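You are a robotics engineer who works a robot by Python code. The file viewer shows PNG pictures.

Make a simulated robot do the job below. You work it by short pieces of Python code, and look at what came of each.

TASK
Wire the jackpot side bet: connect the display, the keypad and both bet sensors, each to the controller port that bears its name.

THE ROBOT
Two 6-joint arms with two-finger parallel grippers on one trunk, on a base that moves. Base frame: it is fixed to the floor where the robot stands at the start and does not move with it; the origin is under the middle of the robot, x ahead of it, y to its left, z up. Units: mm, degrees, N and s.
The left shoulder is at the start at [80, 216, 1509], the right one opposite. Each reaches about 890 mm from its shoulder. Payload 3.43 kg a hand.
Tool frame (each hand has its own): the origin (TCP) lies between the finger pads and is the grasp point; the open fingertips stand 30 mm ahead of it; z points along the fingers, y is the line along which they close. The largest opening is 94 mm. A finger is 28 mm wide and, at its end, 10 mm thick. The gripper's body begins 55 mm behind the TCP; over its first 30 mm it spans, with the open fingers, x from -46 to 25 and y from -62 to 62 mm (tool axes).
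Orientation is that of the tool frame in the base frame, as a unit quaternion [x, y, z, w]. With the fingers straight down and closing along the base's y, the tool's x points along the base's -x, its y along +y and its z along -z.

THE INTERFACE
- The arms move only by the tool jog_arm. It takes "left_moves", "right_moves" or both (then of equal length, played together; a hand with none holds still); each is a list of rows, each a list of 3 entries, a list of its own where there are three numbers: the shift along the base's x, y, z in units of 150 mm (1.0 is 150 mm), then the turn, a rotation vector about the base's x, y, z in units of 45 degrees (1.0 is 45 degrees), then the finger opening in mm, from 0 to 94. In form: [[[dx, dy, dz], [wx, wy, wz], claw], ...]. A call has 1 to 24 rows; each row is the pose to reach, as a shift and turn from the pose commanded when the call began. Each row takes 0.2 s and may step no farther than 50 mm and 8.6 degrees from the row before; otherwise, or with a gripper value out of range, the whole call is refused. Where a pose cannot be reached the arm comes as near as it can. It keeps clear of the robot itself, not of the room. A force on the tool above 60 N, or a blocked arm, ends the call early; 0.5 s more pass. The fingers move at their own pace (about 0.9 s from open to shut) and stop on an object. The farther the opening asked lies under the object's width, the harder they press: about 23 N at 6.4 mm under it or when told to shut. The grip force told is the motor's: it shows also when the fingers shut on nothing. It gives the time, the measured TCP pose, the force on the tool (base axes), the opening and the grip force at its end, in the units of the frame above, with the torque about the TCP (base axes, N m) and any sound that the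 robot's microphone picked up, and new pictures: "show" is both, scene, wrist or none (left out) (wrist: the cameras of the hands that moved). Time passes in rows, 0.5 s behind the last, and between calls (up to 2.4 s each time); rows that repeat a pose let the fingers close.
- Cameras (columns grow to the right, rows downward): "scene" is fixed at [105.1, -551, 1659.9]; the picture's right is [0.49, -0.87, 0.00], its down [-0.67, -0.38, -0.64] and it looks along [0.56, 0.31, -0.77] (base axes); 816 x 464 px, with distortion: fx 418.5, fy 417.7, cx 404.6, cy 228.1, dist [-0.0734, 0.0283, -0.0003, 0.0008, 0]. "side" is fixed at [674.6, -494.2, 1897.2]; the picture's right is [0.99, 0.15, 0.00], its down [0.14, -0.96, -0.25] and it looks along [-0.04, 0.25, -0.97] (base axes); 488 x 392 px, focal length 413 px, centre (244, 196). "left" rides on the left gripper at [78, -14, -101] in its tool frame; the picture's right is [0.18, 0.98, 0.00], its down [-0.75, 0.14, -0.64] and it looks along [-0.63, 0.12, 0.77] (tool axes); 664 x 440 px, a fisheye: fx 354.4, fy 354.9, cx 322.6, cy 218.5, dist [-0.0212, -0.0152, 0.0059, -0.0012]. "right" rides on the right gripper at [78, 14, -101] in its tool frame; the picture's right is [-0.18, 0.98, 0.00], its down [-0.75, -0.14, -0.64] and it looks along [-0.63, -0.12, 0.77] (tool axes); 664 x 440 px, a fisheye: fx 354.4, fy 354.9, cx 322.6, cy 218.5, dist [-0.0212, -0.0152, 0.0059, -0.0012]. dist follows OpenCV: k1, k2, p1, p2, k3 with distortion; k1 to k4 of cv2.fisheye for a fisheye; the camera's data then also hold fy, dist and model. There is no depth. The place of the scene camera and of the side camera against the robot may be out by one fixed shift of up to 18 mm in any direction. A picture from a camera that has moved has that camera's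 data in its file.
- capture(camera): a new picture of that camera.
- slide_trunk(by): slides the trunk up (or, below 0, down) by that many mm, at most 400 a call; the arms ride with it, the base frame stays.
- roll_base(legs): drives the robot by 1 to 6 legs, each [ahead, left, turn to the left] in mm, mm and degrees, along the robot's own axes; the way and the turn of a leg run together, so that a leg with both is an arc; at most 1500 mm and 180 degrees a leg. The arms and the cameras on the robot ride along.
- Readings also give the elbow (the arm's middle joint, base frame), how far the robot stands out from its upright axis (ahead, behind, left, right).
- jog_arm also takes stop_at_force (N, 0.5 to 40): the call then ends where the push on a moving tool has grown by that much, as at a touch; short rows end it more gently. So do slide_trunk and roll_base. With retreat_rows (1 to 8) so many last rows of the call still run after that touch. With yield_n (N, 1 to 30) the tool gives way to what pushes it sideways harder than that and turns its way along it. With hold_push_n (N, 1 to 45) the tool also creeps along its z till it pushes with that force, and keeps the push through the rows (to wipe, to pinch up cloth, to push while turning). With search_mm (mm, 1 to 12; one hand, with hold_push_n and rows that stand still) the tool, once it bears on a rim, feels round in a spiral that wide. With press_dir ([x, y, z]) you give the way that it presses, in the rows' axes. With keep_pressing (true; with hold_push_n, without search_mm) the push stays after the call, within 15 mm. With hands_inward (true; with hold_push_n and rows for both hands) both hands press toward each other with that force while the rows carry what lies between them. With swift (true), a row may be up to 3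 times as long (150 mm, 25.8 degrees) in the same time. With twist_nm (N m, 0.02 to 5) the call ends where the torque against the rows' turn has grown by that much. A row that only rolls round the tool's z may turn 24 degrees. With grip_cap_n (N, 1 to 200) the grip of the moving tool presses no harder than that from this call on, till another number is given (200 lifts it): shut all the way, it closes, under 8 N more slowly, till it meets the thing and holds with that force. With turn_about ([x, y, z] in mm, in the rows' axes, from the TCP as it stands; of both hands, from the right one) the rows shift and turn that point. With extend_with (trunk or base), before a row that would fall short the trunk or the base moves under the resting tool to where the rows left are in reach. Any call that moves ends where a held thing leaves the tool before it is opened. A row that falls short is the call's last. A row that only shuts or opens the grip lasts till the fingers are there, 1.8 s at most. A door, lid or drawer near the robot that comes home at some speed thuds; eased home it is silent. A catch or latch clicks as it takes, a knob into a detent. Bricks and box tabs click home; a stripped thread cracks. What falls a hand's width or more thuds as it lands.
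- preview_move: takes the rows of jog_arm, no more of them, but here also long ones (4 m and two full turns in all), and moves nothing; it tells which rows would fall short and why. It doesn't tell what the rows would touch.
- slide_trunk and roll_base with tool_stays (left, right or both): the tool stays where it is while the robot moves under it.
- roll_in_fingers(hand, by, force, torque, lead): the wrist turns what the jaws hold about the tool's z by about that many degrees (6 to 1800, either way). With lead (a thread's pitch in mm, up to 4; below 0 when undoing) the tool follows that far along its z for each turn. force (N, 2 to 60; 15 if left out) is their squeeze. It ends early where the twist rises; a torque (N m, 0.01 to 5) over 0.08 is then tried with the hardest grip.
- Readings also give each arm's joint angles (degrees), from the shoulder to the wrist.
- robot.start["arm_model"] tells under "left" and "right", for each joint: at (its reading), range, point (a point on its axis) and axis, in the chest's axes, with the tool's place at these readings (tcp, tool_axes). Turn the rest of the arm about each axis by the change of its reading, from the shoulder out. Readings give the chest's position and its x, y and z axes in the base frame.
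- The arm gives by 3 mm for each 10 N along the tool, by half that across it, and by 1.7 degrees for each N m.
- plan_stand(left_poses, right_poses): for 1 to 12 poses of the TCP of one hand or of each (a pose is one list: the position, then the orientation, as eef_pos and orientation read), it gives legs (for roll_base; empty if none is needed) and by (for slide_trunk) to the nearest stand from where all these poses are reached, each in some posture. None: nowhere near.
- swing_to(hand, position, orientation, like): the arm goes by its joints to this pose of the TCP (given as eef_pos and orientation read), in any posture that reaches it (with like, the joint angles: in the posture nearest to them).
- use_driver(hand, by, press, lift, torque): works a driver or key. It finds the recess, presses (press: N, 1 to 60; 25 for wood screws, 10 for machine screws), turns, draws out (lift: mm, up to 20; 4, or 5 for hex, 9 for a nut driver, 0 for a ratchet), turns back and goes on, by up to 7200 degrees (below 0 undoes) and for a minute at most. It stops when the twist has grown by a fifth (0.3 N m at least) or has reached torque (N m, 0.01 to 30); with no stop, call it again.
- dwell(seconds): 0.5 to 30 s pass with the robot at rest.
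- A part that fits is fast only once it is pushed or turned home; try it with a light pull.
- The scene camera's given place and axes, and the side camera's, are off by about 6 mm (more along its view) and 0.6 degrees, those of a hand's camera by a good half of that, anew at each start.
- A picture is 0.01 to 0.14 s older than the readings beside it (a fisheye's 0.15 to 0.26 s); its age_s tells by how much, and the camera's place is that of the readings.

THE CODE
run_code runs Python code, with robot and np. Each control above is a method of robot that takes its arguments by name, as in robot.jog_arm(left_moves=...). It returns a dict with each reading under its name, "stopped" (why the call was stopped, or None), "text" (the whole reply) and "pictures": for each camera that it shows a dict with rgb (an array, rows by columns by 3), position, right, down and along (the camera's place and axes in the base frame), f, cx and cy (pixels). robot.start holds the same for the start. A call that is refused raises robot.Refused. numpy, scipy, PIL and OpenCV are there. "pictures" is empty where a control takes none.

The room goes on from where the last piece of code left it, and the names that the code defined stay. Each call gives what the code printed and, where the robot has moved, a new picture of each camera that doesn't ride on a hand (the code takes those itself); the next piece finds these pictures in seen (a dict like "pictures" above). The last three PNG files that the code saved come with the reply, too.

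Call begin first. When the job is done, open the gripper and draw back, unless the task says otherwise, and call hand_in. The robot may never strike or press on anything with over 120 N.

Request:
begin()

```text
The code runs in /workdir/runs/start0.
clock: 0.0
left_eef_pos: [636.5, 30.0, 1171.3]
left_orientation: [0.0, 1.0, 0.0, 0.0]
left_wrist_force: [-0.6, 0.2, 0.5]
left_torque: [0.02, -0.04, 0.04]
left_gripper_width: 94.1
left_grip_force: 0.1
left_joint angles: [-18.5, 45.1, 0.0, 69.5, 0.0, -114.6, 18.4]
left_elbow: [347.8, 124.8, 1278.3]
right_eef_pos: [307.9, -342.8, 999.8]
right_orientation: [0.0, 1.0, 0.0, 0.0]
right_wrist_force: [-0.9, 0.4, -0.9]
right_torque: [0.0, 0.0, 0.01]
right_gripper_width: 93.8
right_grip_force: 0.0
right_joint angles: [29.1, -14.3, 0.0, 121.2, 0.0, -106.9, -29.1]
right_elbow: [35.7, -187.8, 1147.0]
trunk travel left (down, up): [-840.0, 0.0]
robot x, y, heading: [-1.4, 3.6, 0.0]
stands out: [687.0, 332.0, 304.0, 405.0]
chest position: [0.1, -0.5, 1507.8]
chest axes: [[1.0, 0.0, -0.0002], [0.0, 1.0, 0.0001], [0.0002, -0.0001, 1.0]]
at 0 s; pictures: scene, side
```

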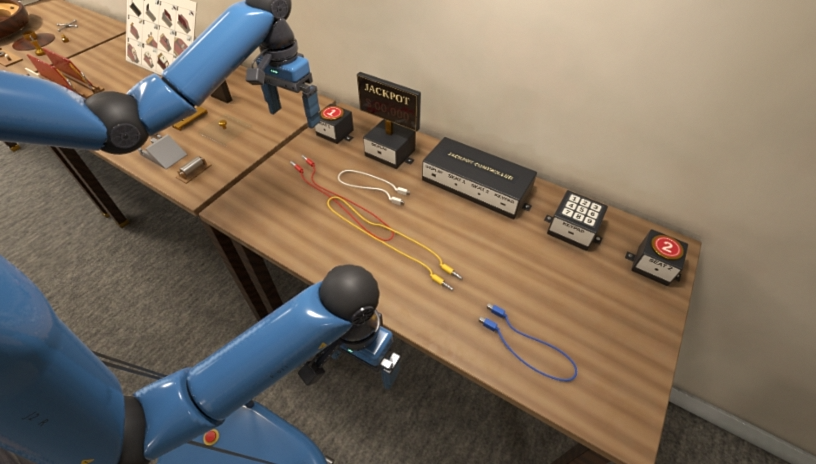

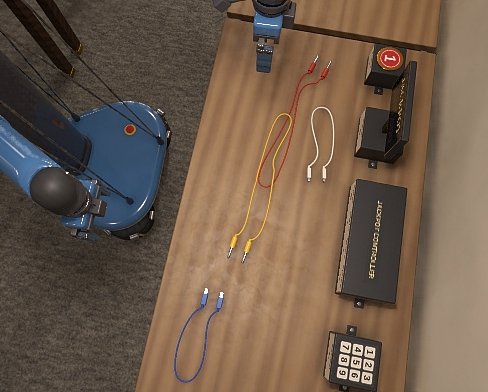

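```python
import numpy as np, cv2
from PIL import Image
print(robot.start.keys())
print(robot.start['arm_model'])
P={}
for c in ['scene','side','left','right']:
    r=robot.capture(camera=c)
    P[c]=r['pictures'][c]
    print(c,{k:v for k,v in P[c].items() if k!='rgb'})
def up(rgb,box,s,name):
    x0,y0,x1,y1=box
    im=cv2.resize(np.ascontiguousarray(rgb[y0:y1,x0:x1]),None,fx=s,fy=s,interpolation=cv2.INTER_CUBIC)
    Image.fromarray(im).save(name)
up(P['scene']['rgb'],(270,60,710,400),3.2,'a.png')
Image.fromarray(P['left']['rgb']).save('l.png')
Image.fromarray(P['right']['rgb']).save('r.png')
```

```text
dict_keys(['stopped', 'text', 'clock', 'left_eef_pos', 'left_orientation', 'left_wrist_force', 'left_torque', 'left_gripper_width', 'left_grip_force', 'left_joint angles', 'left_elbow', 'right_eef_pos', 'right_orientation', 'right_wrist_force', 'right_torque', 'right_gripper_width', 'right_grip_force', 'right_joint angles', 'right_elbow', 'trunk travel left (down, up)', 'robot x, y, heading', 'stands out', 'chest position', 'chest axes', 'pictures', 'arm_model'])
{'left': {'at': [-18.46, 45.09, 0.0, 69.5, -0.03, -114.58, 18.45], 'range': [[-107.0, 107.0], [-66.0, 124.0], [0.0, 0.0], [2.0, 147.0], [-164.0, 164.0], [-115.0, 115.0], [-172.0, 172.0]], 'point': [[79.7, 215.7, 102.1], [79.7, 215.7, 0.2], [152.7, 191.3, -76.5], [348.0, 126.1, -229.4], [450.2, 92.0, -220.8], [636.5, 29.8, -130.9], [636.5, 29.8, -200.9]], 'axis': [[-0.0002, 0.0001, 1.0], [-0.3167, -0.9485, 0.0], [0.0, 0.0, 0.0], [-0.3167, -0.9485, 0.0], [-0.8625, 0.288, -0.4162], [-0.3165, -0.9486, -0.0004], [-0.0005, -0.0003, 1.0]], 'slides': [False, False, False, False, False, False, False], 'tcp': [636.6, 29.9, -335.9], 'tool_axes': [[-1.0, 0.0001, -0.0005], [0.0001, 1.0, 0.0003], [0.0005, 0.0003, -1.0]]},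 'right': {'at': [29.13, -14.31, 0.0, 121.17, 0.0, -106.86, -29.13], 'range': [[-107.0, 107.0], [-66.0, 124.0], [0.0, 0.0], [2.0, 147.0], [-164.0, 164.0], [-115.0, 115.0], [-172.0, 172.0]], 'point': [[79.7, -215.5, 102.1], [79.7, -215.5, 0.2], [56.2, -202.5, -105.1], [32.8, -189.4, -360.1], [127.1, -242.0, -366.0], [307.7, -342.6, -303.4], [307.7, -342.6, -373.4]], 'axis': [[0.0002, -0.0001, -1.0], [-0.4868, -0.8735, -0.0001], [0.0, 0.0, 0.0], [-0.4868, -0.8735, -0.0001], [0.8359, -0.4659, 0.2902], [-0.4868, -0.8735, 0.0], [0.0001, -0.0001, -1.0]], 'slides': [False, False, False, False, False, False, False], 'tcp': [307.7, -342.6, -508.4], 'tool_axes': [[-1.0, 0.0, -0.0001], [0.0, 1.0, -0.0001], [0.0001, -0.0001, -1.0]]}}
scene {'position': array([ 105.1, -551. , 1659.9]), 'right': array([ 0.492 , -0.8706,  0.    ]), 'down': array([-0.6703, -0.3788, -0.6381]), 'along': array([ 0.5555,  0.314 , -0.77  ]), 'f': 418.5, 'cx': 404.6, 'cy': 228.1, 'fy': 417.7, 'dist': array([-0.0734,  0.0283, -0.0003,  0.0008,  0.    ]), 'model': 'radial', 'age_s': 0.105}
side {'position': array([ 674.6, -494.2, 1897.2]), 'right': array([0.9889, 0.1487, 0.    ]), 'down': array([ 0.1439, -0.9573, -0.2509]), 'along': array([-0.0373,  0.2481, -0.968 ]), 'f': 412.7, 'cx': 244.0, 'cy': 196.0, 'age_s': 0.096}
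left {'position': array([ 560.7,   14. , 1273.5]), 'right': array([-1.834e-01,  9.830e-01,  3.000e-04]), 'down': array([0.7529, 0.1402, 0.643 ]), 'along': array([ 0.6321,  0.1181, -0.7658]), 'f': 354.4, 'cx': 322.6, 'cy': 218.5, 'fy': 354.9, 'dist': array([-0.0212, -0.0152,  0.0059, -0.0012]), 'model': 'fisheye', 'age_s': 0.185}
right {'position': array([ 230.7, -327.7, 1100.5]), 'right': array([ 1.825e-01,  9.832e-01, -4.000e-04]), 'down': array([ 0.7536, -0.1397,  0.6423]), 'along': array([ 0.6314, -0.1176, -0.7665]), 'f': 354.4, 'cx': 322.6, 'cy': 218.5, 'fy': 354.9, 'dist': array([-0.0212, -0.0152,  0.0059, -0.0012]), 'model': 'fisheye', 'age_s': 0.193}
at 0 s; pictures: a.png, l.png, r.png
```

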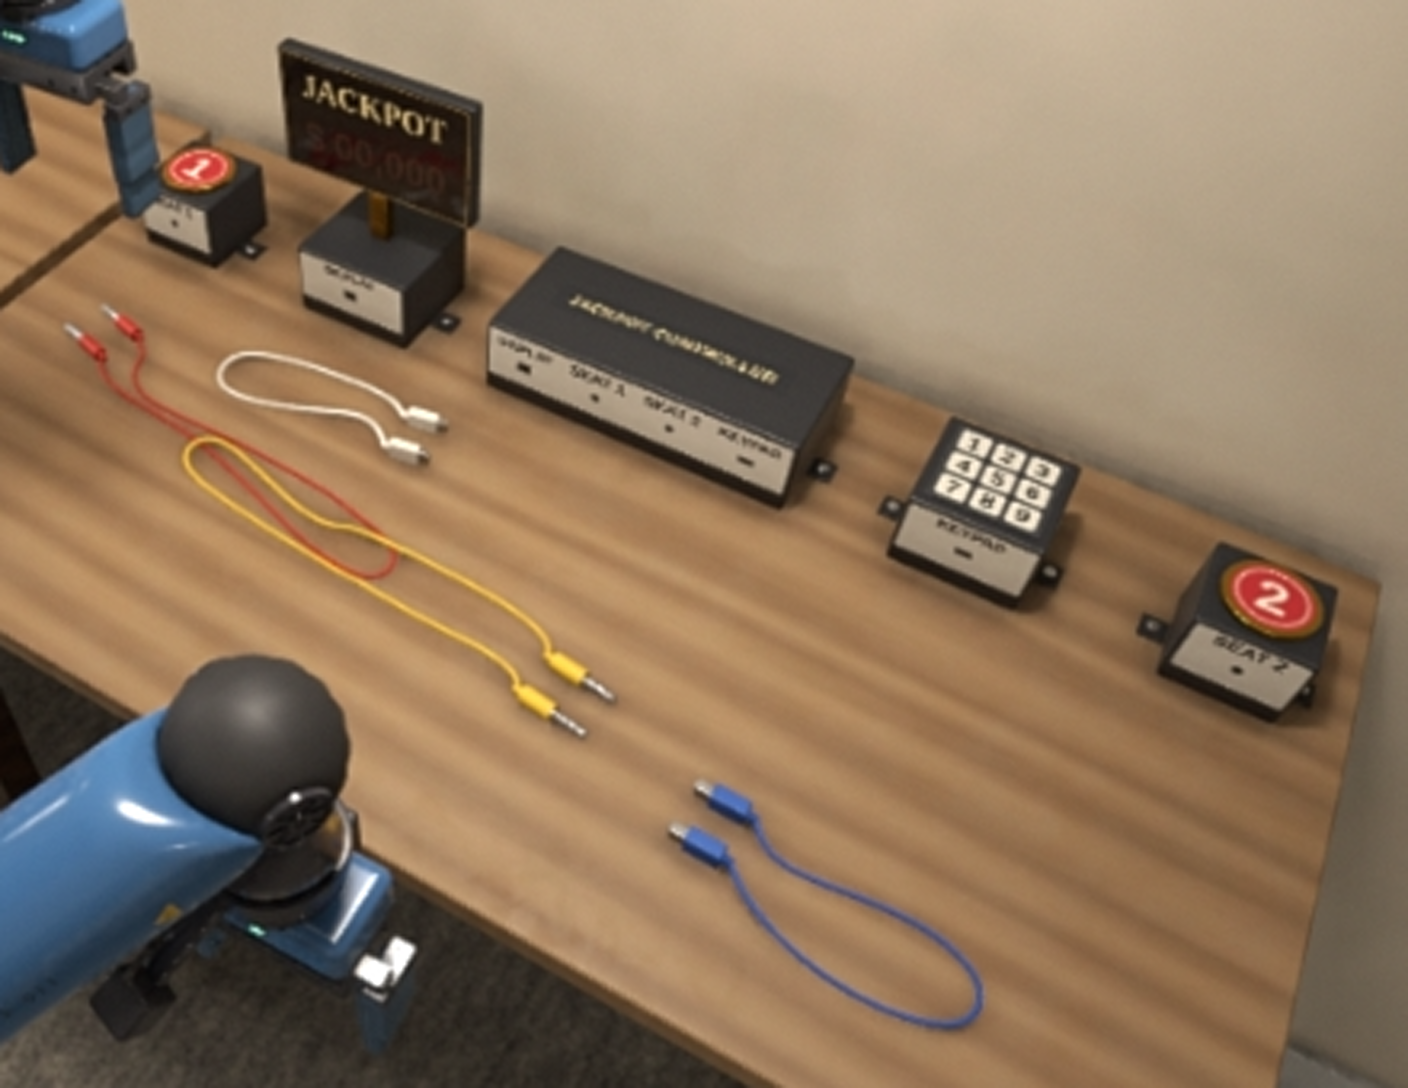

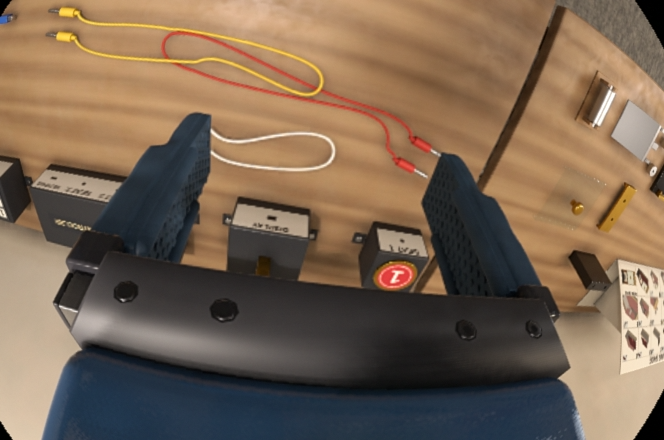

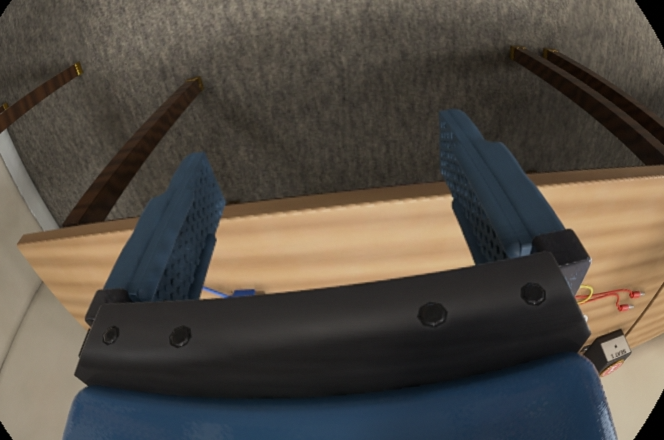

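```python
from scipy.spatial.transform import Rotation as Rot
from scipy.optimize import least_squares
np.set_printoptions(precision=2,suppress=True,linewidth=160)
def KK(p): return np.array([[p['f'],0,p['cx']],[0,p.get('fy',p['f']),p['cy']],[0,0,1.]])
def RC(p): return np.array([p['right'],p['down'],p['along']]).T
def ray(p,uv):
    pt=np.array([[uv]],float)
    m=p.get('model')
    if m=='fisheye': n=cv2.fisheye.undistortPoints(pt,KK(p),np.array(p['dist'],float))[0,0]
    elif m=='radial': n=cv2.undistortPoints(pt,KK(p),np.array(p['dist'],float))[0,0]
    else: n=np.array([(uv[0]-p['cx'])/p['f'],(uv[1]-p['cy'])/p['f']])
    d=RC(p)@np.array([n[0],n[1],1]); return d/np.linalg.norm(d)
def proj(p,X):
    X=np.atleast_2d(np.array(X,float)); c=(X-p['position'])@RC(p)
    m=p.get('model')
    if m=='fisheye':
        r=np.hypot(c[:,0],c[:,1]); th=np.arctan2(r,c[:,2]); k=p['dist']
        td=th*(1+k[0]*th**2+k[1]*th**4+k[2]*th**6+k[3]*th**8)
        o=np.c_[p['cx']+p['f']*td*c[:,0]/np.maximum(r,1e-9),p['cy']+p['fy']*td*c[:,1]/np.maximum(r,1e-9)]
    elif m=='radial': o=cv2.projectPoints(c,np.zeros(3),np.zeros(3),KK(p),np.array(p['dist'],float))[0][:,0]
    else: o=np.c_[p['cx']+p['f']*c[:,0]/c[:,2],p['cy']+p['f']*c[:,1]/c[:,2]]
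    return o
def onz(p,uv,z):
    d=ray(p,uv); return p['position']+d*(z-p['position'][2])/d[2]
def tri(obs):
    A=np.zeros((3,3));b=np.zeros(3)
    for p,uv in obs:
        d=ray(p,uv);M=np.eye(3)-np.outer(d,d);A+=M;b+=M@p['position']
    X=np.linalg.solve(A,b)
    return X,[float(np.round(np.linalg.norm(proj(p,X)[0]-uv),1)) for p,uv in obs]
def s2(u,v): return (270+(u+.5)/3.2-.5,60+(v+.5)/3.2-.5)
print('red tip1',tri([(P['scene'],s2(68,327)),(P['side'],(317,57)),(P['left'],(438,155))]))
print('red tip2',tri([(P['scene'],s2(104,309)),(P['side'],(329,61)),(P['left'],(427,176))]))
print('yel tip1',tri([(P['scene'],s2(584,733)),(P['side'],(229,258)),(P['left'],(50,11))]))
print('yel tip2',tri([(P['scene'],s2(614,696)),(P['side'],(243,263)),(P['left'],(46,35))]))
print('seat1 top',tri([(P['scene'],s2(197,168)),(P['side'],(390,58)),(P['left'],(395,275))]))
print('key5',tri([(P['scene'],s2(997,479)),(P['side'],(356,362))]))
print('blue',tri([(P['scene'],s2(672,829)),(P['side'],(206,289))]))
up(P['side']['rgb'],(140,0,460,392),3.2,'a.png')
```

```text
red tip1 (array([786.77, 242.8 , 800.03]), [1.2, 1.3, 1.2])
red tip2 (array([826.15, 234.57, 799.66]), [2.5, 1.8, 3.2])
yel tip1 (array([ 613.58, -392.26,  814.51]), [1.9, 2.7, 2.1])
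yel tip2 (array([ 651.92, -399.37,  818.29]), [1.9, 2.5, 2.1])
seat1 top (array([980.78, 217.65, 878.05]), [2.4, 1.3, 3.5])
key5 (array([ 952.37, -590.57,  870.6 ]), [1.5, 1.7])
blue (array([ 572.73, -477.69,  805.52]), [1.6, 1.4])
at 0 s; pictures: a.png
```

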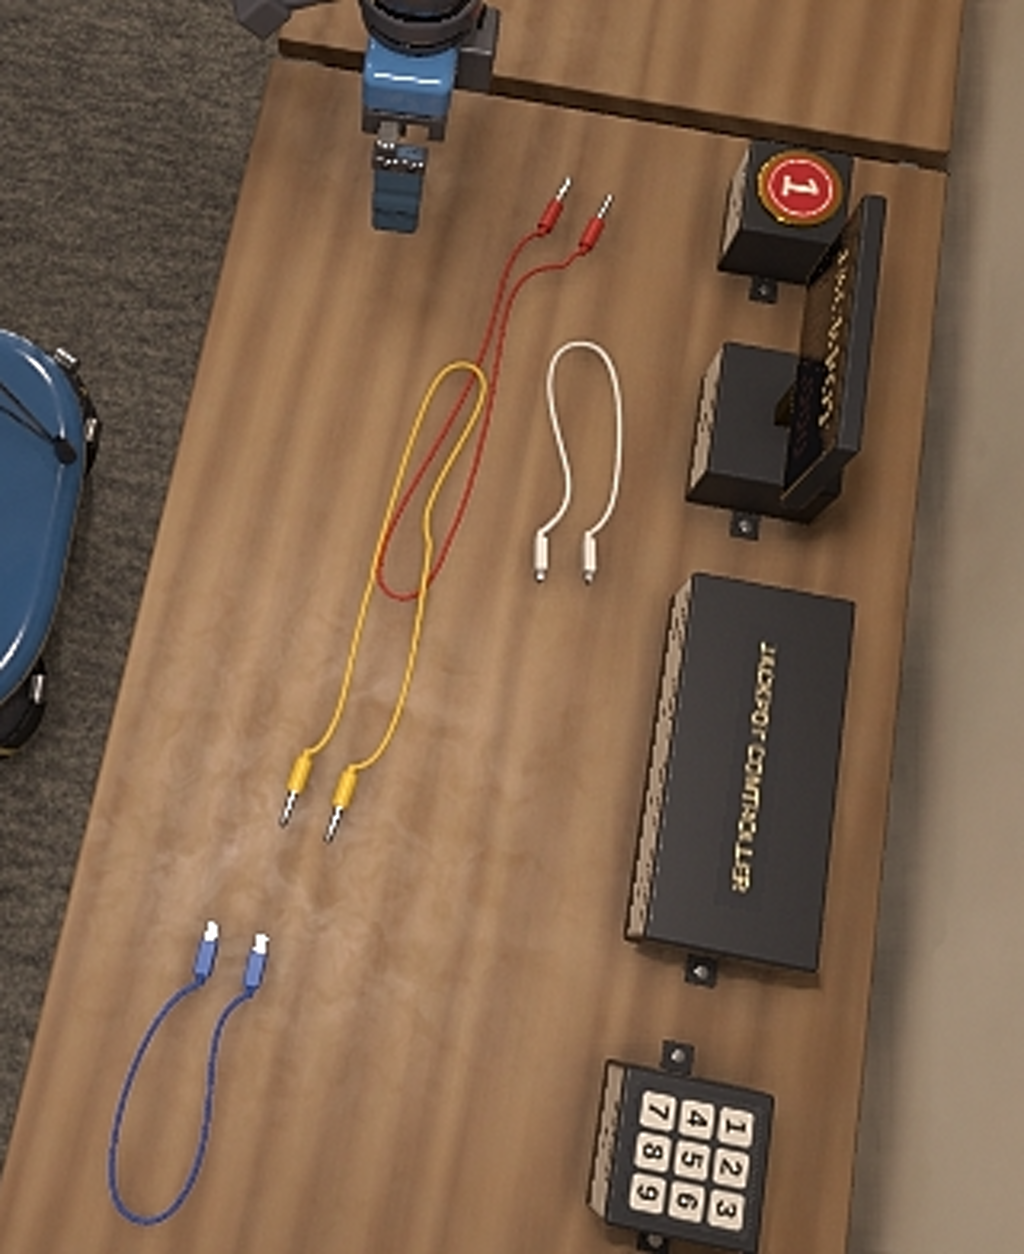

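```python
def ortho(p,z,xr,yr,s=1.0,grid=50):
    # image up=+x, left=+y
    xs=np.arange(xr[1],xr[0],-1/s); ys=np.arange(yr[1],yr[0],-1/s)
    YY,XX=np.meshgrid(ys,xs)
    uv=proj(p,np.c_[XX.ravel(),YY.ravel(),np.full(XX.size,z)]).astype(np.float32)
    im=cv2.remap(np.ascontiguousarray(p['rgb']),uv[:,0].reshape(XX.shape),uv[:,1].reshape(XX.shape),cv2.INTER_CUBIC)
    if grid:
        for x in np.arange(np.ceil(xr[0]/grid)*grid,xr[1],grid):
            v=int(round((xr[1]-x)*s)); cv2.line(im,(0,v),(12,v),(0,255,255),1); cv2.putText(im,str(int(x)),(14,v+4),0,0.4,(0,255,255),1)
        for y in np.arange(np.ceil(yr[0]/grid)*grid,yr[1],grid):
            u=int(round((yr[1]-y)*s)); cv2.line(im,(u,0),(u,12),(0,255,255),1); cv2.putText(im,str(int(y)),(u-14,24),0,0.4,(0,255,255),1)
            for x in np.arange(np.ceil(xr[0]/grid)*grid,xr[1],grid):
                cv2.circle(im,(u,int(round((xr[1]-x)*s))),1,(0,255,255),-1)
    return im
def save(im,n): Image.fromarray(im).save(n)
save(ortho(P['scene'],803,(400,1120),(-950,350),1.1),'a.png')
save(ortho(P['side'],803,(400,1120),(-950,350),1.1),'b.png')
for n,uv in dict(seat1=(175,224),disp=(350,296),cD=(524,368),c1=(595,398),c2=(668,428),cK=(745,461),key=(963,552),seat2=(1237,670)).items():
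    print(n,onz(P['scene'],s2(*uv),835))
```

```text
seat1 [931.2  211.81 835.  ]
disp [922.24  -0.28 835.  ]
cD [ 914.45 -188.39  835.  ]
c1 [ 910.97 -260.07  835.  ]
c2 [ 908.58 -330.47  835.  ]
cK [ 904.79 -402.53  835.  ]
key [ 897.84 -591.99  835.  ]
seat2 [ 887.26 -807.85  835.  ]
at 0 s; pictures: a.png, b.png
```

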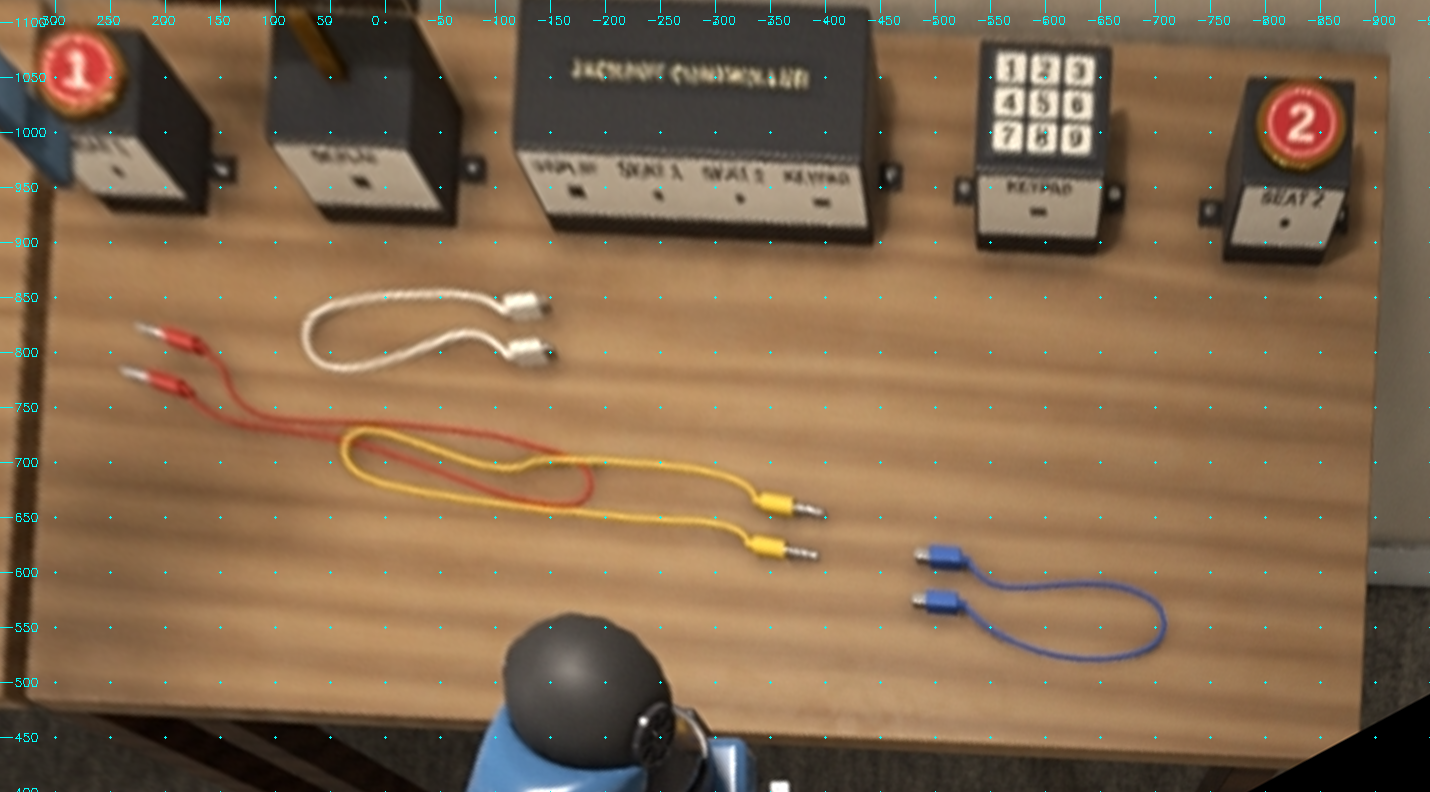

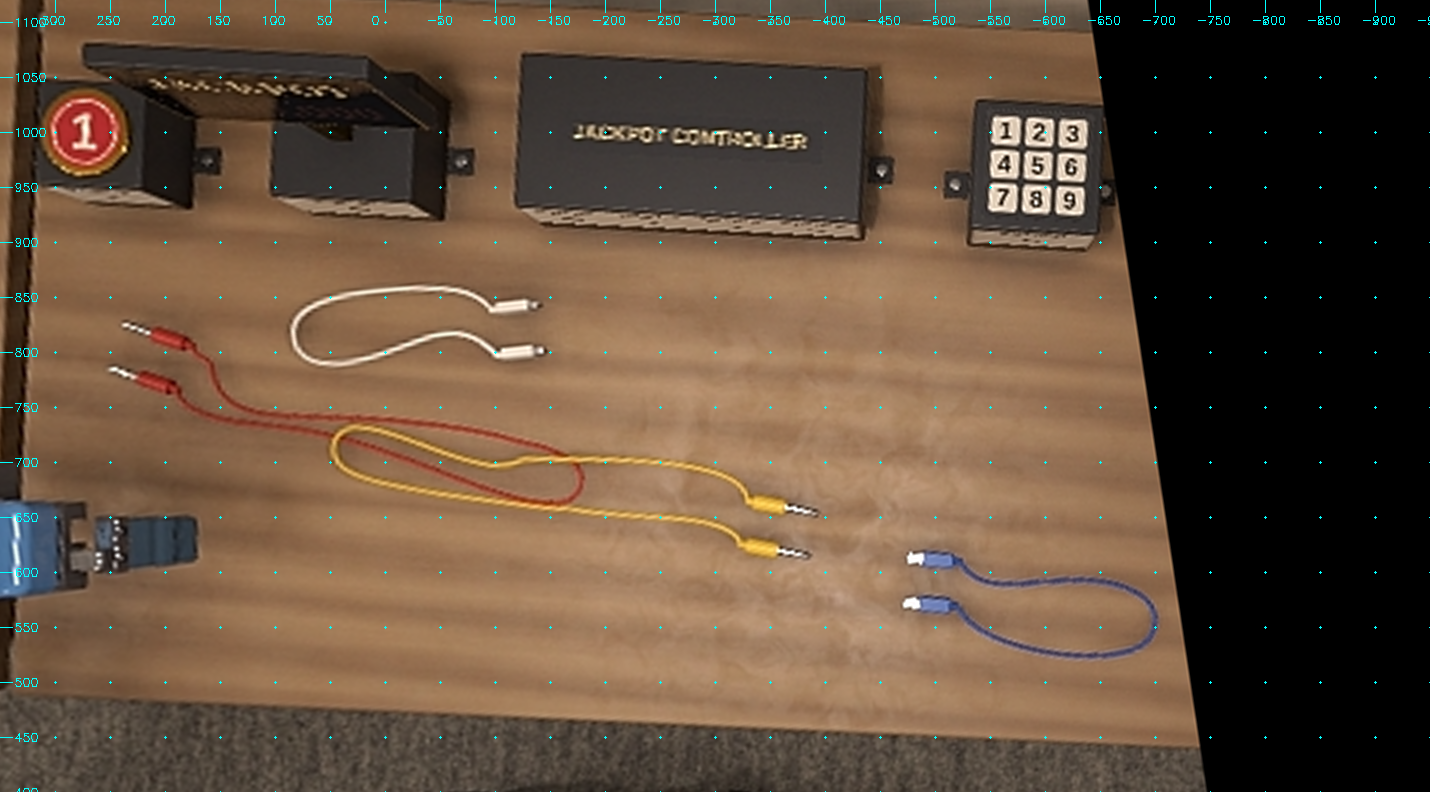

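```python
R0=Rot.from_quat([0,1,0,0])
def ori(yaw=0,tilt=0,roll=0):
    # yaw: heading of the hand's front (tool -x); tilt: fingers swing forward; roll about heading
    return Rot.from_euler('z',yaw,degrees=True)*Rot.from_euler('x',roll,degrees=True)*Rot.from_euler('y',-tilt,degrees=True)*R0
def pose(p,yaw=0,tilt=0): return list(map(float,p))+list(map(float,ori(yaw,tilt).as_quat()))
print(robot.plan_stand(left_poses=[pose([915,212,860]),pose([900,0,860]),pose([895,-188,860]),pose([775,205,828],75),pose([800,-120,828],-90)],
  right_poses=[pose([870,-808,860]),pose([890,-330,860]),pose([572,-500,828],90),pose([620,-345,828],-100)])['text'])
r=robot.capture(camera='left');print(r['text'])
print(r.keys())
```

```text
legs: None
by: None
taken
dict_keys(['stopped', 'text', 'taken', 'pictures'])
at 0 s; pictures: scene, side
```

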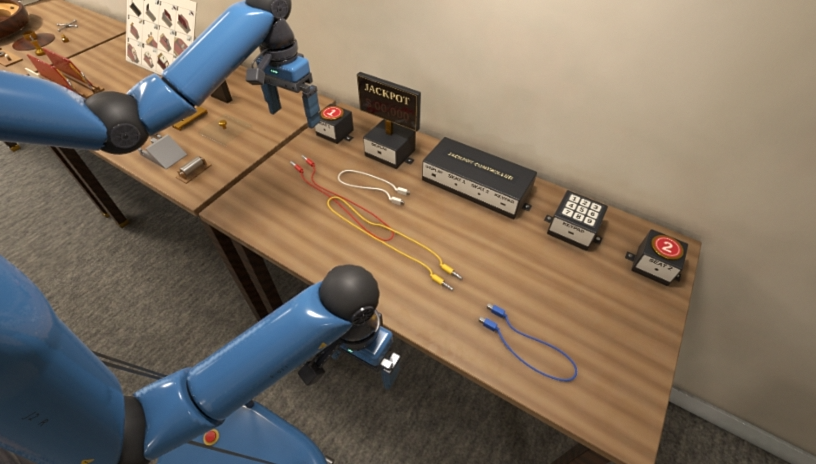

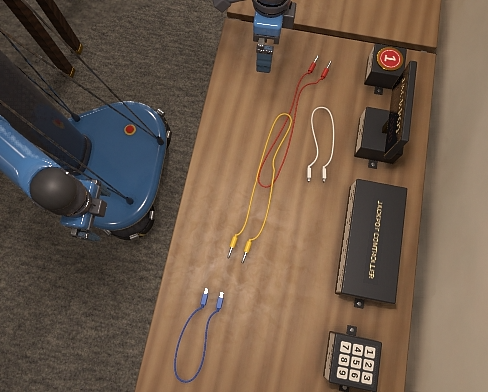

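```python
AM=robot.start['arm_model']
def fk(hand,q):
    m=AM[hand]; R=np.eye(3); t=np.zeros(3); pts=[]
    for i in range(7):
        a=np.array(m['axis'][i]); p=np.array(m['point'][i])
        pts.append(R@p+t)
        if np.linalg.norm(a)<.5: continue
        Ri=Rot.from_rotvec(a/np.linalg.norm(a)*np.radians(q[i]-m['at'][i])).as_matrix()
        t=t+R@(p-Ri@p); R=R@Ri
    return R@np.array(m['tcp'])+t, R@np.array(m['tool_axes']).T, pts
def ik(hand,pos,R,chest,hd=0,q0=None):
    m=AM[hand]; Rb=Rot.from_euler('z',hd,degrees=True)
    p=Rb.inv().apply(np.array(pos,float)-chest); Rt=Rb.inv()*R
    idx=[0,1,3,4,5,6]; lo=np.array([m['range'][i][0] for i in idx]);hi=np.array([m['range'][i][1] for i in idx])
    def f(x):
        q=np.zeros(7);q[idx]=x;t,Rm,_=fk(hand,q)
        return np.r_[t-p,300*(Rot.from_matrix(Rm)*Rt.inv()).as_rotvec()]
    x0=np.array([0,30,70,0,-100,0.]) if q0 is None else np.array(q0)[idx]
    s=least_squares(f,np.clip(x0,lo+1,hi-1),bounds=(lo,hi))
    q=np.zeros(7);q[idx]=s.x
    return np.round(s.x),round(float(np.linalg.norm(s.fun)),1),np.round(Rb.apply(fk(hand,q)[2][3])+chest)
for chest in [np.array([280,-290,1300.]),np.array([300,-290,1350.])]:
  print(chest)
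  for h,p,y in [('left',[915,212,860],0),('left',[900,0,860],0),('left',[895,-188,860],0),('left',[895,-260,860],0),('left',[775,205,828],75),('left',[800,-120,828],-90),('left',[843,-120,828],-90),('left',[800,-120,920],-90),
     ('right',[870,-808,860],0),('right',[890,-330,860],0),('right',[880,-592,860],0),('right',[572,-500,828],90),('right',[620,-345,828],-100),('right',[620,-345,920],-100)]:
    print(h,p,y,ik(h,p,ori(y),chest))
```

```text
[ 280. -290. 1300.]
left [915, 212, 860] 0 (array([ 27.,  52.,  38.,  -0., -89., -27.]), 0.0, array([ 633.,   67., 1105.]))
left [900, 0, 860] 0 (array([   8.,   33.,   72.,   -0., -105.,   -8.]), 0.0, array([ 587.,  -43., 1017.]))
left [895, -188, 860] 0 (array([ -12.,   33.,   72.,   -0., -105.,   12.]), 0.0, array([ 586., -122., 1018.]))
left [895, -260, 860] 0 (array([ -19.,   37.,   65.,   -0., -102.,   19.]), 0.0, array([ 594., -156., 1034.]))
left [775, 205, 828] 75 (array([  34.,   25.,   81.,   -0., -105.,   41.]), 0.0, array([513.,  28., 986.]))
left [800, -120, 828] -90 (array([  -6.,   15.,   94.,   -0., -110.,  -84.]), 0.0, array([490., -88., 960.]))
left [843, -120, 828] -90 (array([  -5.,   22.,   84.,   -0., -107.,  -85.]), 0.0, array([529., -90., 978.]))
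left [800, -120, 920] -90 (array([  -6.,   17.,  103.,   -0., -115.,  -84.]), 43.2, array([503., -89., 965.]))
right [870, -808, 860] 0 (array([ 31.,  43.,  55.,   0., -98., -31.]), 0.0, array([ 595., -645., 1060.]))
right [890, -330, 860] 0 (array([ -18.,   36.,   68.,    0., -103.,   18.]), 0.0, array([ 589., -430., 1027.]))
right [880, -592, 860] 0 (array([   9.,   30.,   77.,    0., -107.,   -9.]), 0.0, array([ 570., -541., 1005.]))
right [572, -500, 828] 90 (array([  -2.,  -21.,  133.,    0., -112.,  -88.]), 0.0, array([ 264., -508.,  949.]))
right [620, -345, 828] -100 (array([ -32.,   -6.,  120.,    0., -114.,  132.]), 0.0, array([ 361., -505.,  936.]))
right [620, -345, 920] -100 (array([ -32.,   -8.,  131.,    0., -115.,  132.]), 61.4, array([ 350., -511.,  936.]))
[ 300. -290. 1350.]
left [915, 212, 860] 0 (array([ 28.,  48.,  35.,  -0., -84., -28.]), 0.0, array([ 640.,   65., 1137.]))
left [900, 0, 860] 0 (array([  8.,  29.,  71.,  -0., -99.,  -8.]), 0.0, array([ 584.,  -45., 1050.]))
left [895, -188, 860] 0 (array([-12.,  29.,  70.,  -0., -99.,  12.]), 0.0, array([ 583., -119., 1051.]))
left [895, -260, 860] 0 (array([-20.,  33.,  64.,  -0., -96.,  20.]), 0.0, array([ 594., -152., 1066.]))
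left [775, 205, 828] 75 (array([ 35.,  21.,  77.,  -0., -98.,  40.]), 0.0, array([ 514.,   21., 1025.]))
left [800, -120, 828] -90 (array([  -6.,   11.,   92.,   -0., -102.,  -84.]), 0.0, array([ 484.,  -86., 1001.]))
left [843, -120, 828] -90 (array([  -6.,   18.,   82.,   -0., -100.,  -84.]), 0.0, array([ 525.,  -89., 1017.]))
left [800, -120, 920] -90 (array([  -6.,   13.,  103.,   -0., -115.,  -84.]), 13.3, array([ 499.,  -87., 1006.]))
right [870, -808, 860] 0 (array([ 32.,  39.,  53.,   0., -92., -32.]), 0.0, array([ 599., -641., 1093.]))
right [890, -330, 860] 0 (array([-19.,  31.,  66.,   0., -98.,  19.]), 0.0, array([ 588., -434., 1060.]))
right [880, -592, 860] 0 (array([  10.,   25.,   76.,    0., -101.,  -10.]), 0.0, array([ 566., -538., 1039.]))
right [572, -500, 828] 90 (array([  -2.,  -26.,  127.,    0., -101.,  -88.]), 0.0, array([ 253., -509., 1009.]))
right [620, -345, 828] -100 (array([ -34.,  -10.,  115.,    0., -105.,  134.]), 0.0, array([ 357., -521.,  987.]))
right [620, -345, 920] -100 (array([ -34.,   -9.,  128.,    0., -115.,  134.]), 26.4, array([ 362., -518.,  987.]))
at 0 s; pictures: none, as the robot has not moved
```

```python
S=dict(robot.start)
def upd(r):
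    for k,v in r.items():
        if k not in('pictures',): S[k]=v
    return r
def cur(h): return np.array(S[h+'_eef_pos'],float),Rot.from_quat(S[h+'_orientation'])
GRIP={'left':94.,'right':94.}
def brief(h,r=None):
    p,R=cur(h); e=(R*R0.inv()).as_euler('ZXY',degrees=True)
    print(h,'pos',p,'yaw,roll,-tilt',e,'F',S[h+'_wrist_force'],'T',S[h+'_torque'],'w',S[h+'_gripper_width'],'g',S[h+'_grip_force'],'stop:',S['stopped'])
def rows_to(dp,dw,g,step=40,astep=7.5,n=None):
    if n is None: n=int(max(1,np.ceil(np.linalg.norm(dp)/step),np.ceil(np.degrees(np.linalg.norm(dw))/astep)))
    return [[list(map(float,dp*i/n/150)),list(map(float,np.degrees(dw)*i/n/45)),float(g)] for i in range(1,n+1)]
def go(h,p=None,R=None,g=None,step=40,astep=7.5,quiet=False,hold=0,**kw):
    if g is not None: GRIP[h]=g
    p0,Rc=cur(h)
    p=p0 if p is None else np.array(p,float); R=Rc if R is None else R
    rows=rows_to(p-p0,(R*Rc.inv()).as_rotvec(),GRIP[h],step,astep)
    if len(rows)+hold>24:
        f=(23-hold)/len(rows)
        r=go(h,p0+(p-p0)*f,Rot.from_rotvec((R*Rc.inv()).as_rotvec()*f)*Rc,None,step,astep,True,**kw)
        if r['stopped']: brief(h); return r
        return go(h,p,R,None,step,astep,quiet,hold,**kw)
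    rows+= [rows[-1]]*hold
    r=upd(robot.jog_arm(**{h+'_moves':rows},**kw))
    if not quiet or r['stopped']: brief(h)
    return r
def rel(h,d,g=None,step=40,quiet=False,hold=0,**kw):
    if g is not None: GRIP[h]=g
    rows=rows_to(np.array(d,float),np.zeros(3),GRIP[h],step); rows+=[rows[-1]]*hold
    r=upd(robot.jog_arm(**{h+'_moves':rows},**kw))
    if not quiet or r['stopped']: brief(h)
    return r
for uv in [(168,140),(160,141),(130,201)]:
    print([onz(P['side'],uv,z) for z in (100,250)])
r=go('right',[600,-260,1140],R0)
print(r['text'])
```

```text
[array([214.82, 180.48, 100.  ]), array([253.19, 124.17, 250.  ])]
[array([178.93, 170.04, 100.  ]), array([220.3, 114.6, 250. ])]
[array([ 103.22, -132.5 ,  100.  ]), array([ 150.91, -162.69,  250.  ])]
right pos [ 405.8 -315.6 1045. ] yaw,roll,-tilt [ 0.11 -0.   -0.23] F [-0.1, -0.2, -0.7] T [-0.01, -0.01, -0.01] w 93.8 g 0.0 stop: None
clock: 1.3
left_eef_pos: [636.0, 28.9, 1171.9]
left_orientation: [0.0, 1.0, 0.0, 0.0]
left_wrist_force: [0.1, 0.2, -0.5]
left_torque: [-0.01, -0.01, 0.01]
left_gripper_width: 94.1
left_grip_force: 0.0
left_joint angles: [-18.5, 45.1, 0.0, 69.6, 0.0, -114.6, 18.4]
left_elbow: [347.8, 124.8, 1278.3]
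right_eef_pos: [405.8, -315.6, 1045.0]
right_orientation: [-0.001, 1.0, 0.0, 0.002]
right_wrist_force: [-0.1, -0.2, -0.7]
right_torque: [-0.01, -0.01, -0.01]
right_gripper_width: 93.8
right_grip_force: 0.0
right_joint angles: [17.0, 0.0, 0.0, 115.6, 0.1, -115.4, -16.9]
right_elbow: [117.0, -225.9, 1145.7]
right hand out of reach, approached as far as the arm can: row 4 (row 4: joint 5 at its end (1 is at the shoulder); short by 38.0 mm and 0.0 degrees)
right joints allow a turn about the tool's z of: [190.0, -150.0]
trunk travel left (down, up): [-840.0, 0.0]
robot x, y, heading: [-1.4, 3.6, 0.0]
stands out: [686.0, 332.0, 304.0, 377.0]
chest position: [-0.4, -0.6, 1509.3]
chest axes: [[1.0, 0.0, 0.0003], [0.0, 1.0, 0.0001], [-0.0003, -0.0001, 1.0]]
at 1 s; pictures: scene, side
```

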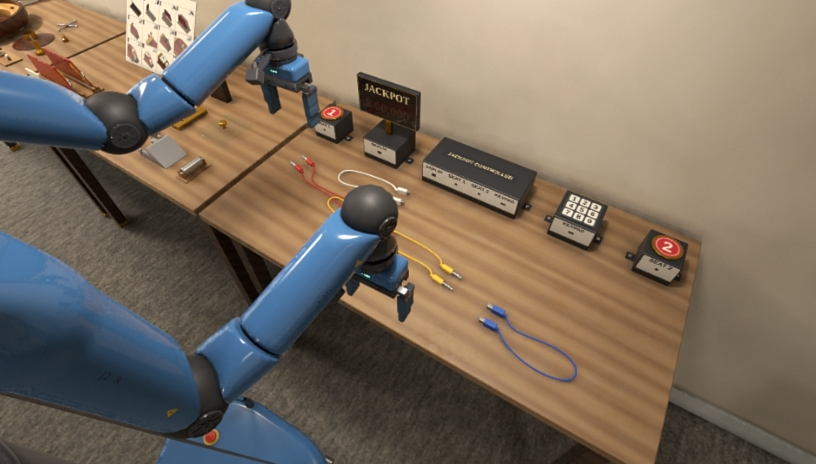

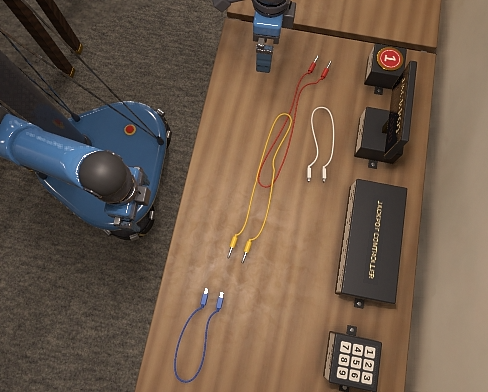

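```python
STD=('clock','left_','right_','trunk travel','robot x','stands out','chest ','left joints allow','right joints allow')
def extra(r):
    for l in r['text'].split('\n'):
        if l and not l.startswith(STD): print('  >>',l)
def upd(r):
    for k,v in r.items():
        if k not in('pictures',): S[k]=v
    extra(r); return r
go('right',[470,-260,1080],ori(0,20))
go('left',[470,216,1080],ori(0,20))
r=upd(robot.roll_base(legs=[[0,-290,0],[250,0,0]]))
print(r['text'])
```

```text
right pos [ 469.3 -259.8 1080.2] yaw,roll,-tilt [ -0.25  -0.07 -19.81] F [-0.3, 0.1, 0.6] T [0.0, 0.01, 0.04] w 93.8 g 0.1 stop: None
  >> left hand out of reach, approached as far as the arm can: row 1 (row 1: joint 5 at its end (1 is at the shoulder); short by 20.0 mm and 1.0 degrees)
left pos [ 626.2   42.2 1164.4] yaw,roll,-tilt [-0.12 -0.11 -1.49] F [-0.3, -0.2, 0.6] T [0.01, 0.01, 0.03] w 94.1 g 0.2 stop: None
clock: 8.3
left_eef_pos: [875.0, -244.1, 1165.6]
left_orientation: [-0.002, 1.0, -0.001, 0.014]
left_wrist_force: [0.0, 0.2, 0.3]
left_torque: [-0.02, -0.01, 0.03]
left_gripper_width: 94.1
left_grip_force: 0.1
left_joint angles: [-17.7, 41.3, 0.0, 75.3, -0.4, -115.2, 17.4]
left_elbow: [583.3, -151.4, 1260.5]
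right_eef_pos: [719.8, -548.1, 1080.3]
right_orientation: [0.0, 0.984, -0.001, 0.175]
right_wrist_force: [-0.7, 0.2, 1.1]
right_torque: [0.0, -0.02, 0.02]
right_gripper_width: 93.8
right_grip_force: 0.0
right_joint angles: [7.8, -1.3, 0.0, 121.4, 2.5, -100.1, -6.7]
right_elbow: [358.9, -506.1, 1145.8]
trunk travel left (down, up): [-840.0, 0.0]
robot x, y, heading: [250.6, -290.0, 0.3]
stands out: [670.0, 408.0, 344.0, 341.0]
chest position: [247.3, -289.2, 1508.1]
chest axes: [[1.0, 0.003, 0.0008], [-0.003, 1.0, 0.0001], [-0.0008, -0.0001, 1.0]]
at 8 s; pictures: scene, side
```

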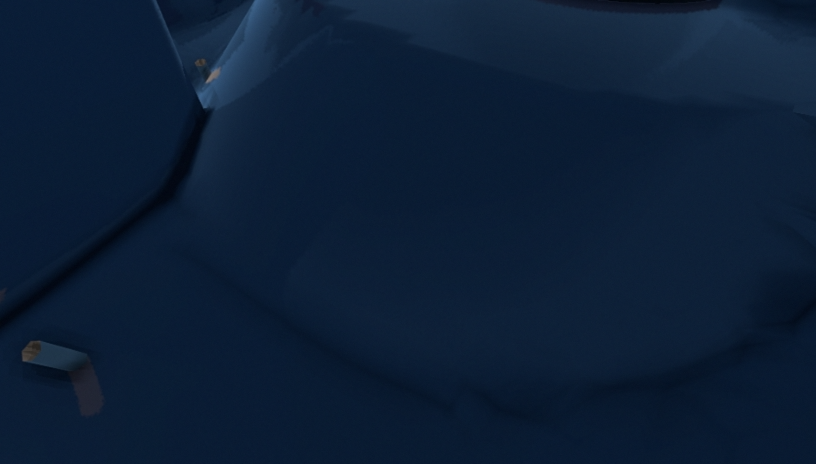

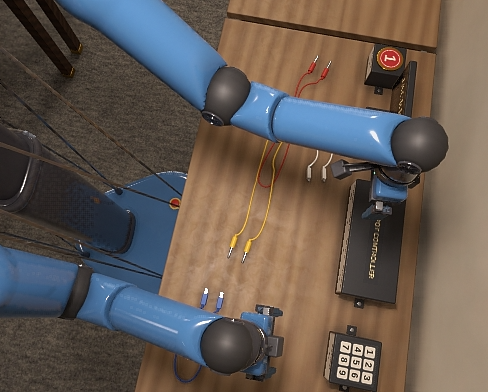

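```python
def short(r): return 'out of reach' in r['text'] or bool(r['stopped'])
r=go('left',None,ori(0,20)); assert not short(r)
r=go('left',[760,-120,1130],ori(0,20)); assert not short(r)
r=go('right',[760,-500,1130],ori(0,20)); assert not short(r)
r=upd(robot.slide_trunk(by=-140)); brief('left');brief('right');print(S['chest position'])
SH=[]
def shot(h,name=None):
    p=robot.capture(camera=h)['pictures'][h]
    p=dict(p); p['hand']=h; p['tcp'],p['R']=cur(h); p['id']=len(SH); p['w']=S[h+'_gripper_width']; SH.append(p)
    if name: save(cv2.resize(p['rgb'],None,fx=2,fy=2,interpolation=cv2.INTER_CUBIC),name)
    return p
for h in('left','right'):
    p=shot(h,h+'.png'); print(p['id'],p['R'].inv().apply(p['position']-p['tcp']),p['R'].inv().as_matrix()@RC(p))
```

```text
left pos [ 876.  -244.6 1165.7] yaw,roll,-tilt [ -0.     0.   -19.92] F [0.0, -0.3, 0.0] T [0.0, -0.01, 0.03] w 94.1 g 0.0 stop: None
left pos [ 761.4 -119.9 1127.9] yaw,roll,-tilt [ -0.11   0.02 -19.81] F [0.0, 0.0, 0.9] T [0.0, 0.0, 0.02] w 94.1 g 0.1 stop: None
right pos [ 760.8 -501.7 1130.7] yaw,roll,-tilt [ -0.02  -0.11 -20.15] F [0.0, -0.4, -0.6] T [-0.01, -0.01, 0.0] w 93.8 g 0.0 stop: None
left pos [ 759.7 -119.8  990.8] yaw,roll,-tilt [ -0.     0.   -19.81] F [-0.5, 0.6, -0.6] T [-0.01, -0.05, 0.01] w 94.1 g 0.1 stop: None
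right pos [ 760.8 -499.5  988.5] yaw,roll,-tilt [ -0.02  -0.11 -20.15] F [1.3, -0.1, 0.2] T [0.01, 0.02, -0.04] w 93.8 g 0.1 stop: None
[251.2, -290.4, 1368.8]
0 [ 76.66 -14.8  -99.68] [[ 0.18 -0.75 -0.63]
 [ 0.98  0.14  0.12]
 [-0.   -0.64  0.77]]
1 [  76.64   15.73 -101.76] [[-0.18 -0.75 -0.63]
 [ 0.98 -0.14 -0.12]
 [ 0.   -0.64  0.77]]
at 14 s; pictures: scene, side, left.png, right.png
```

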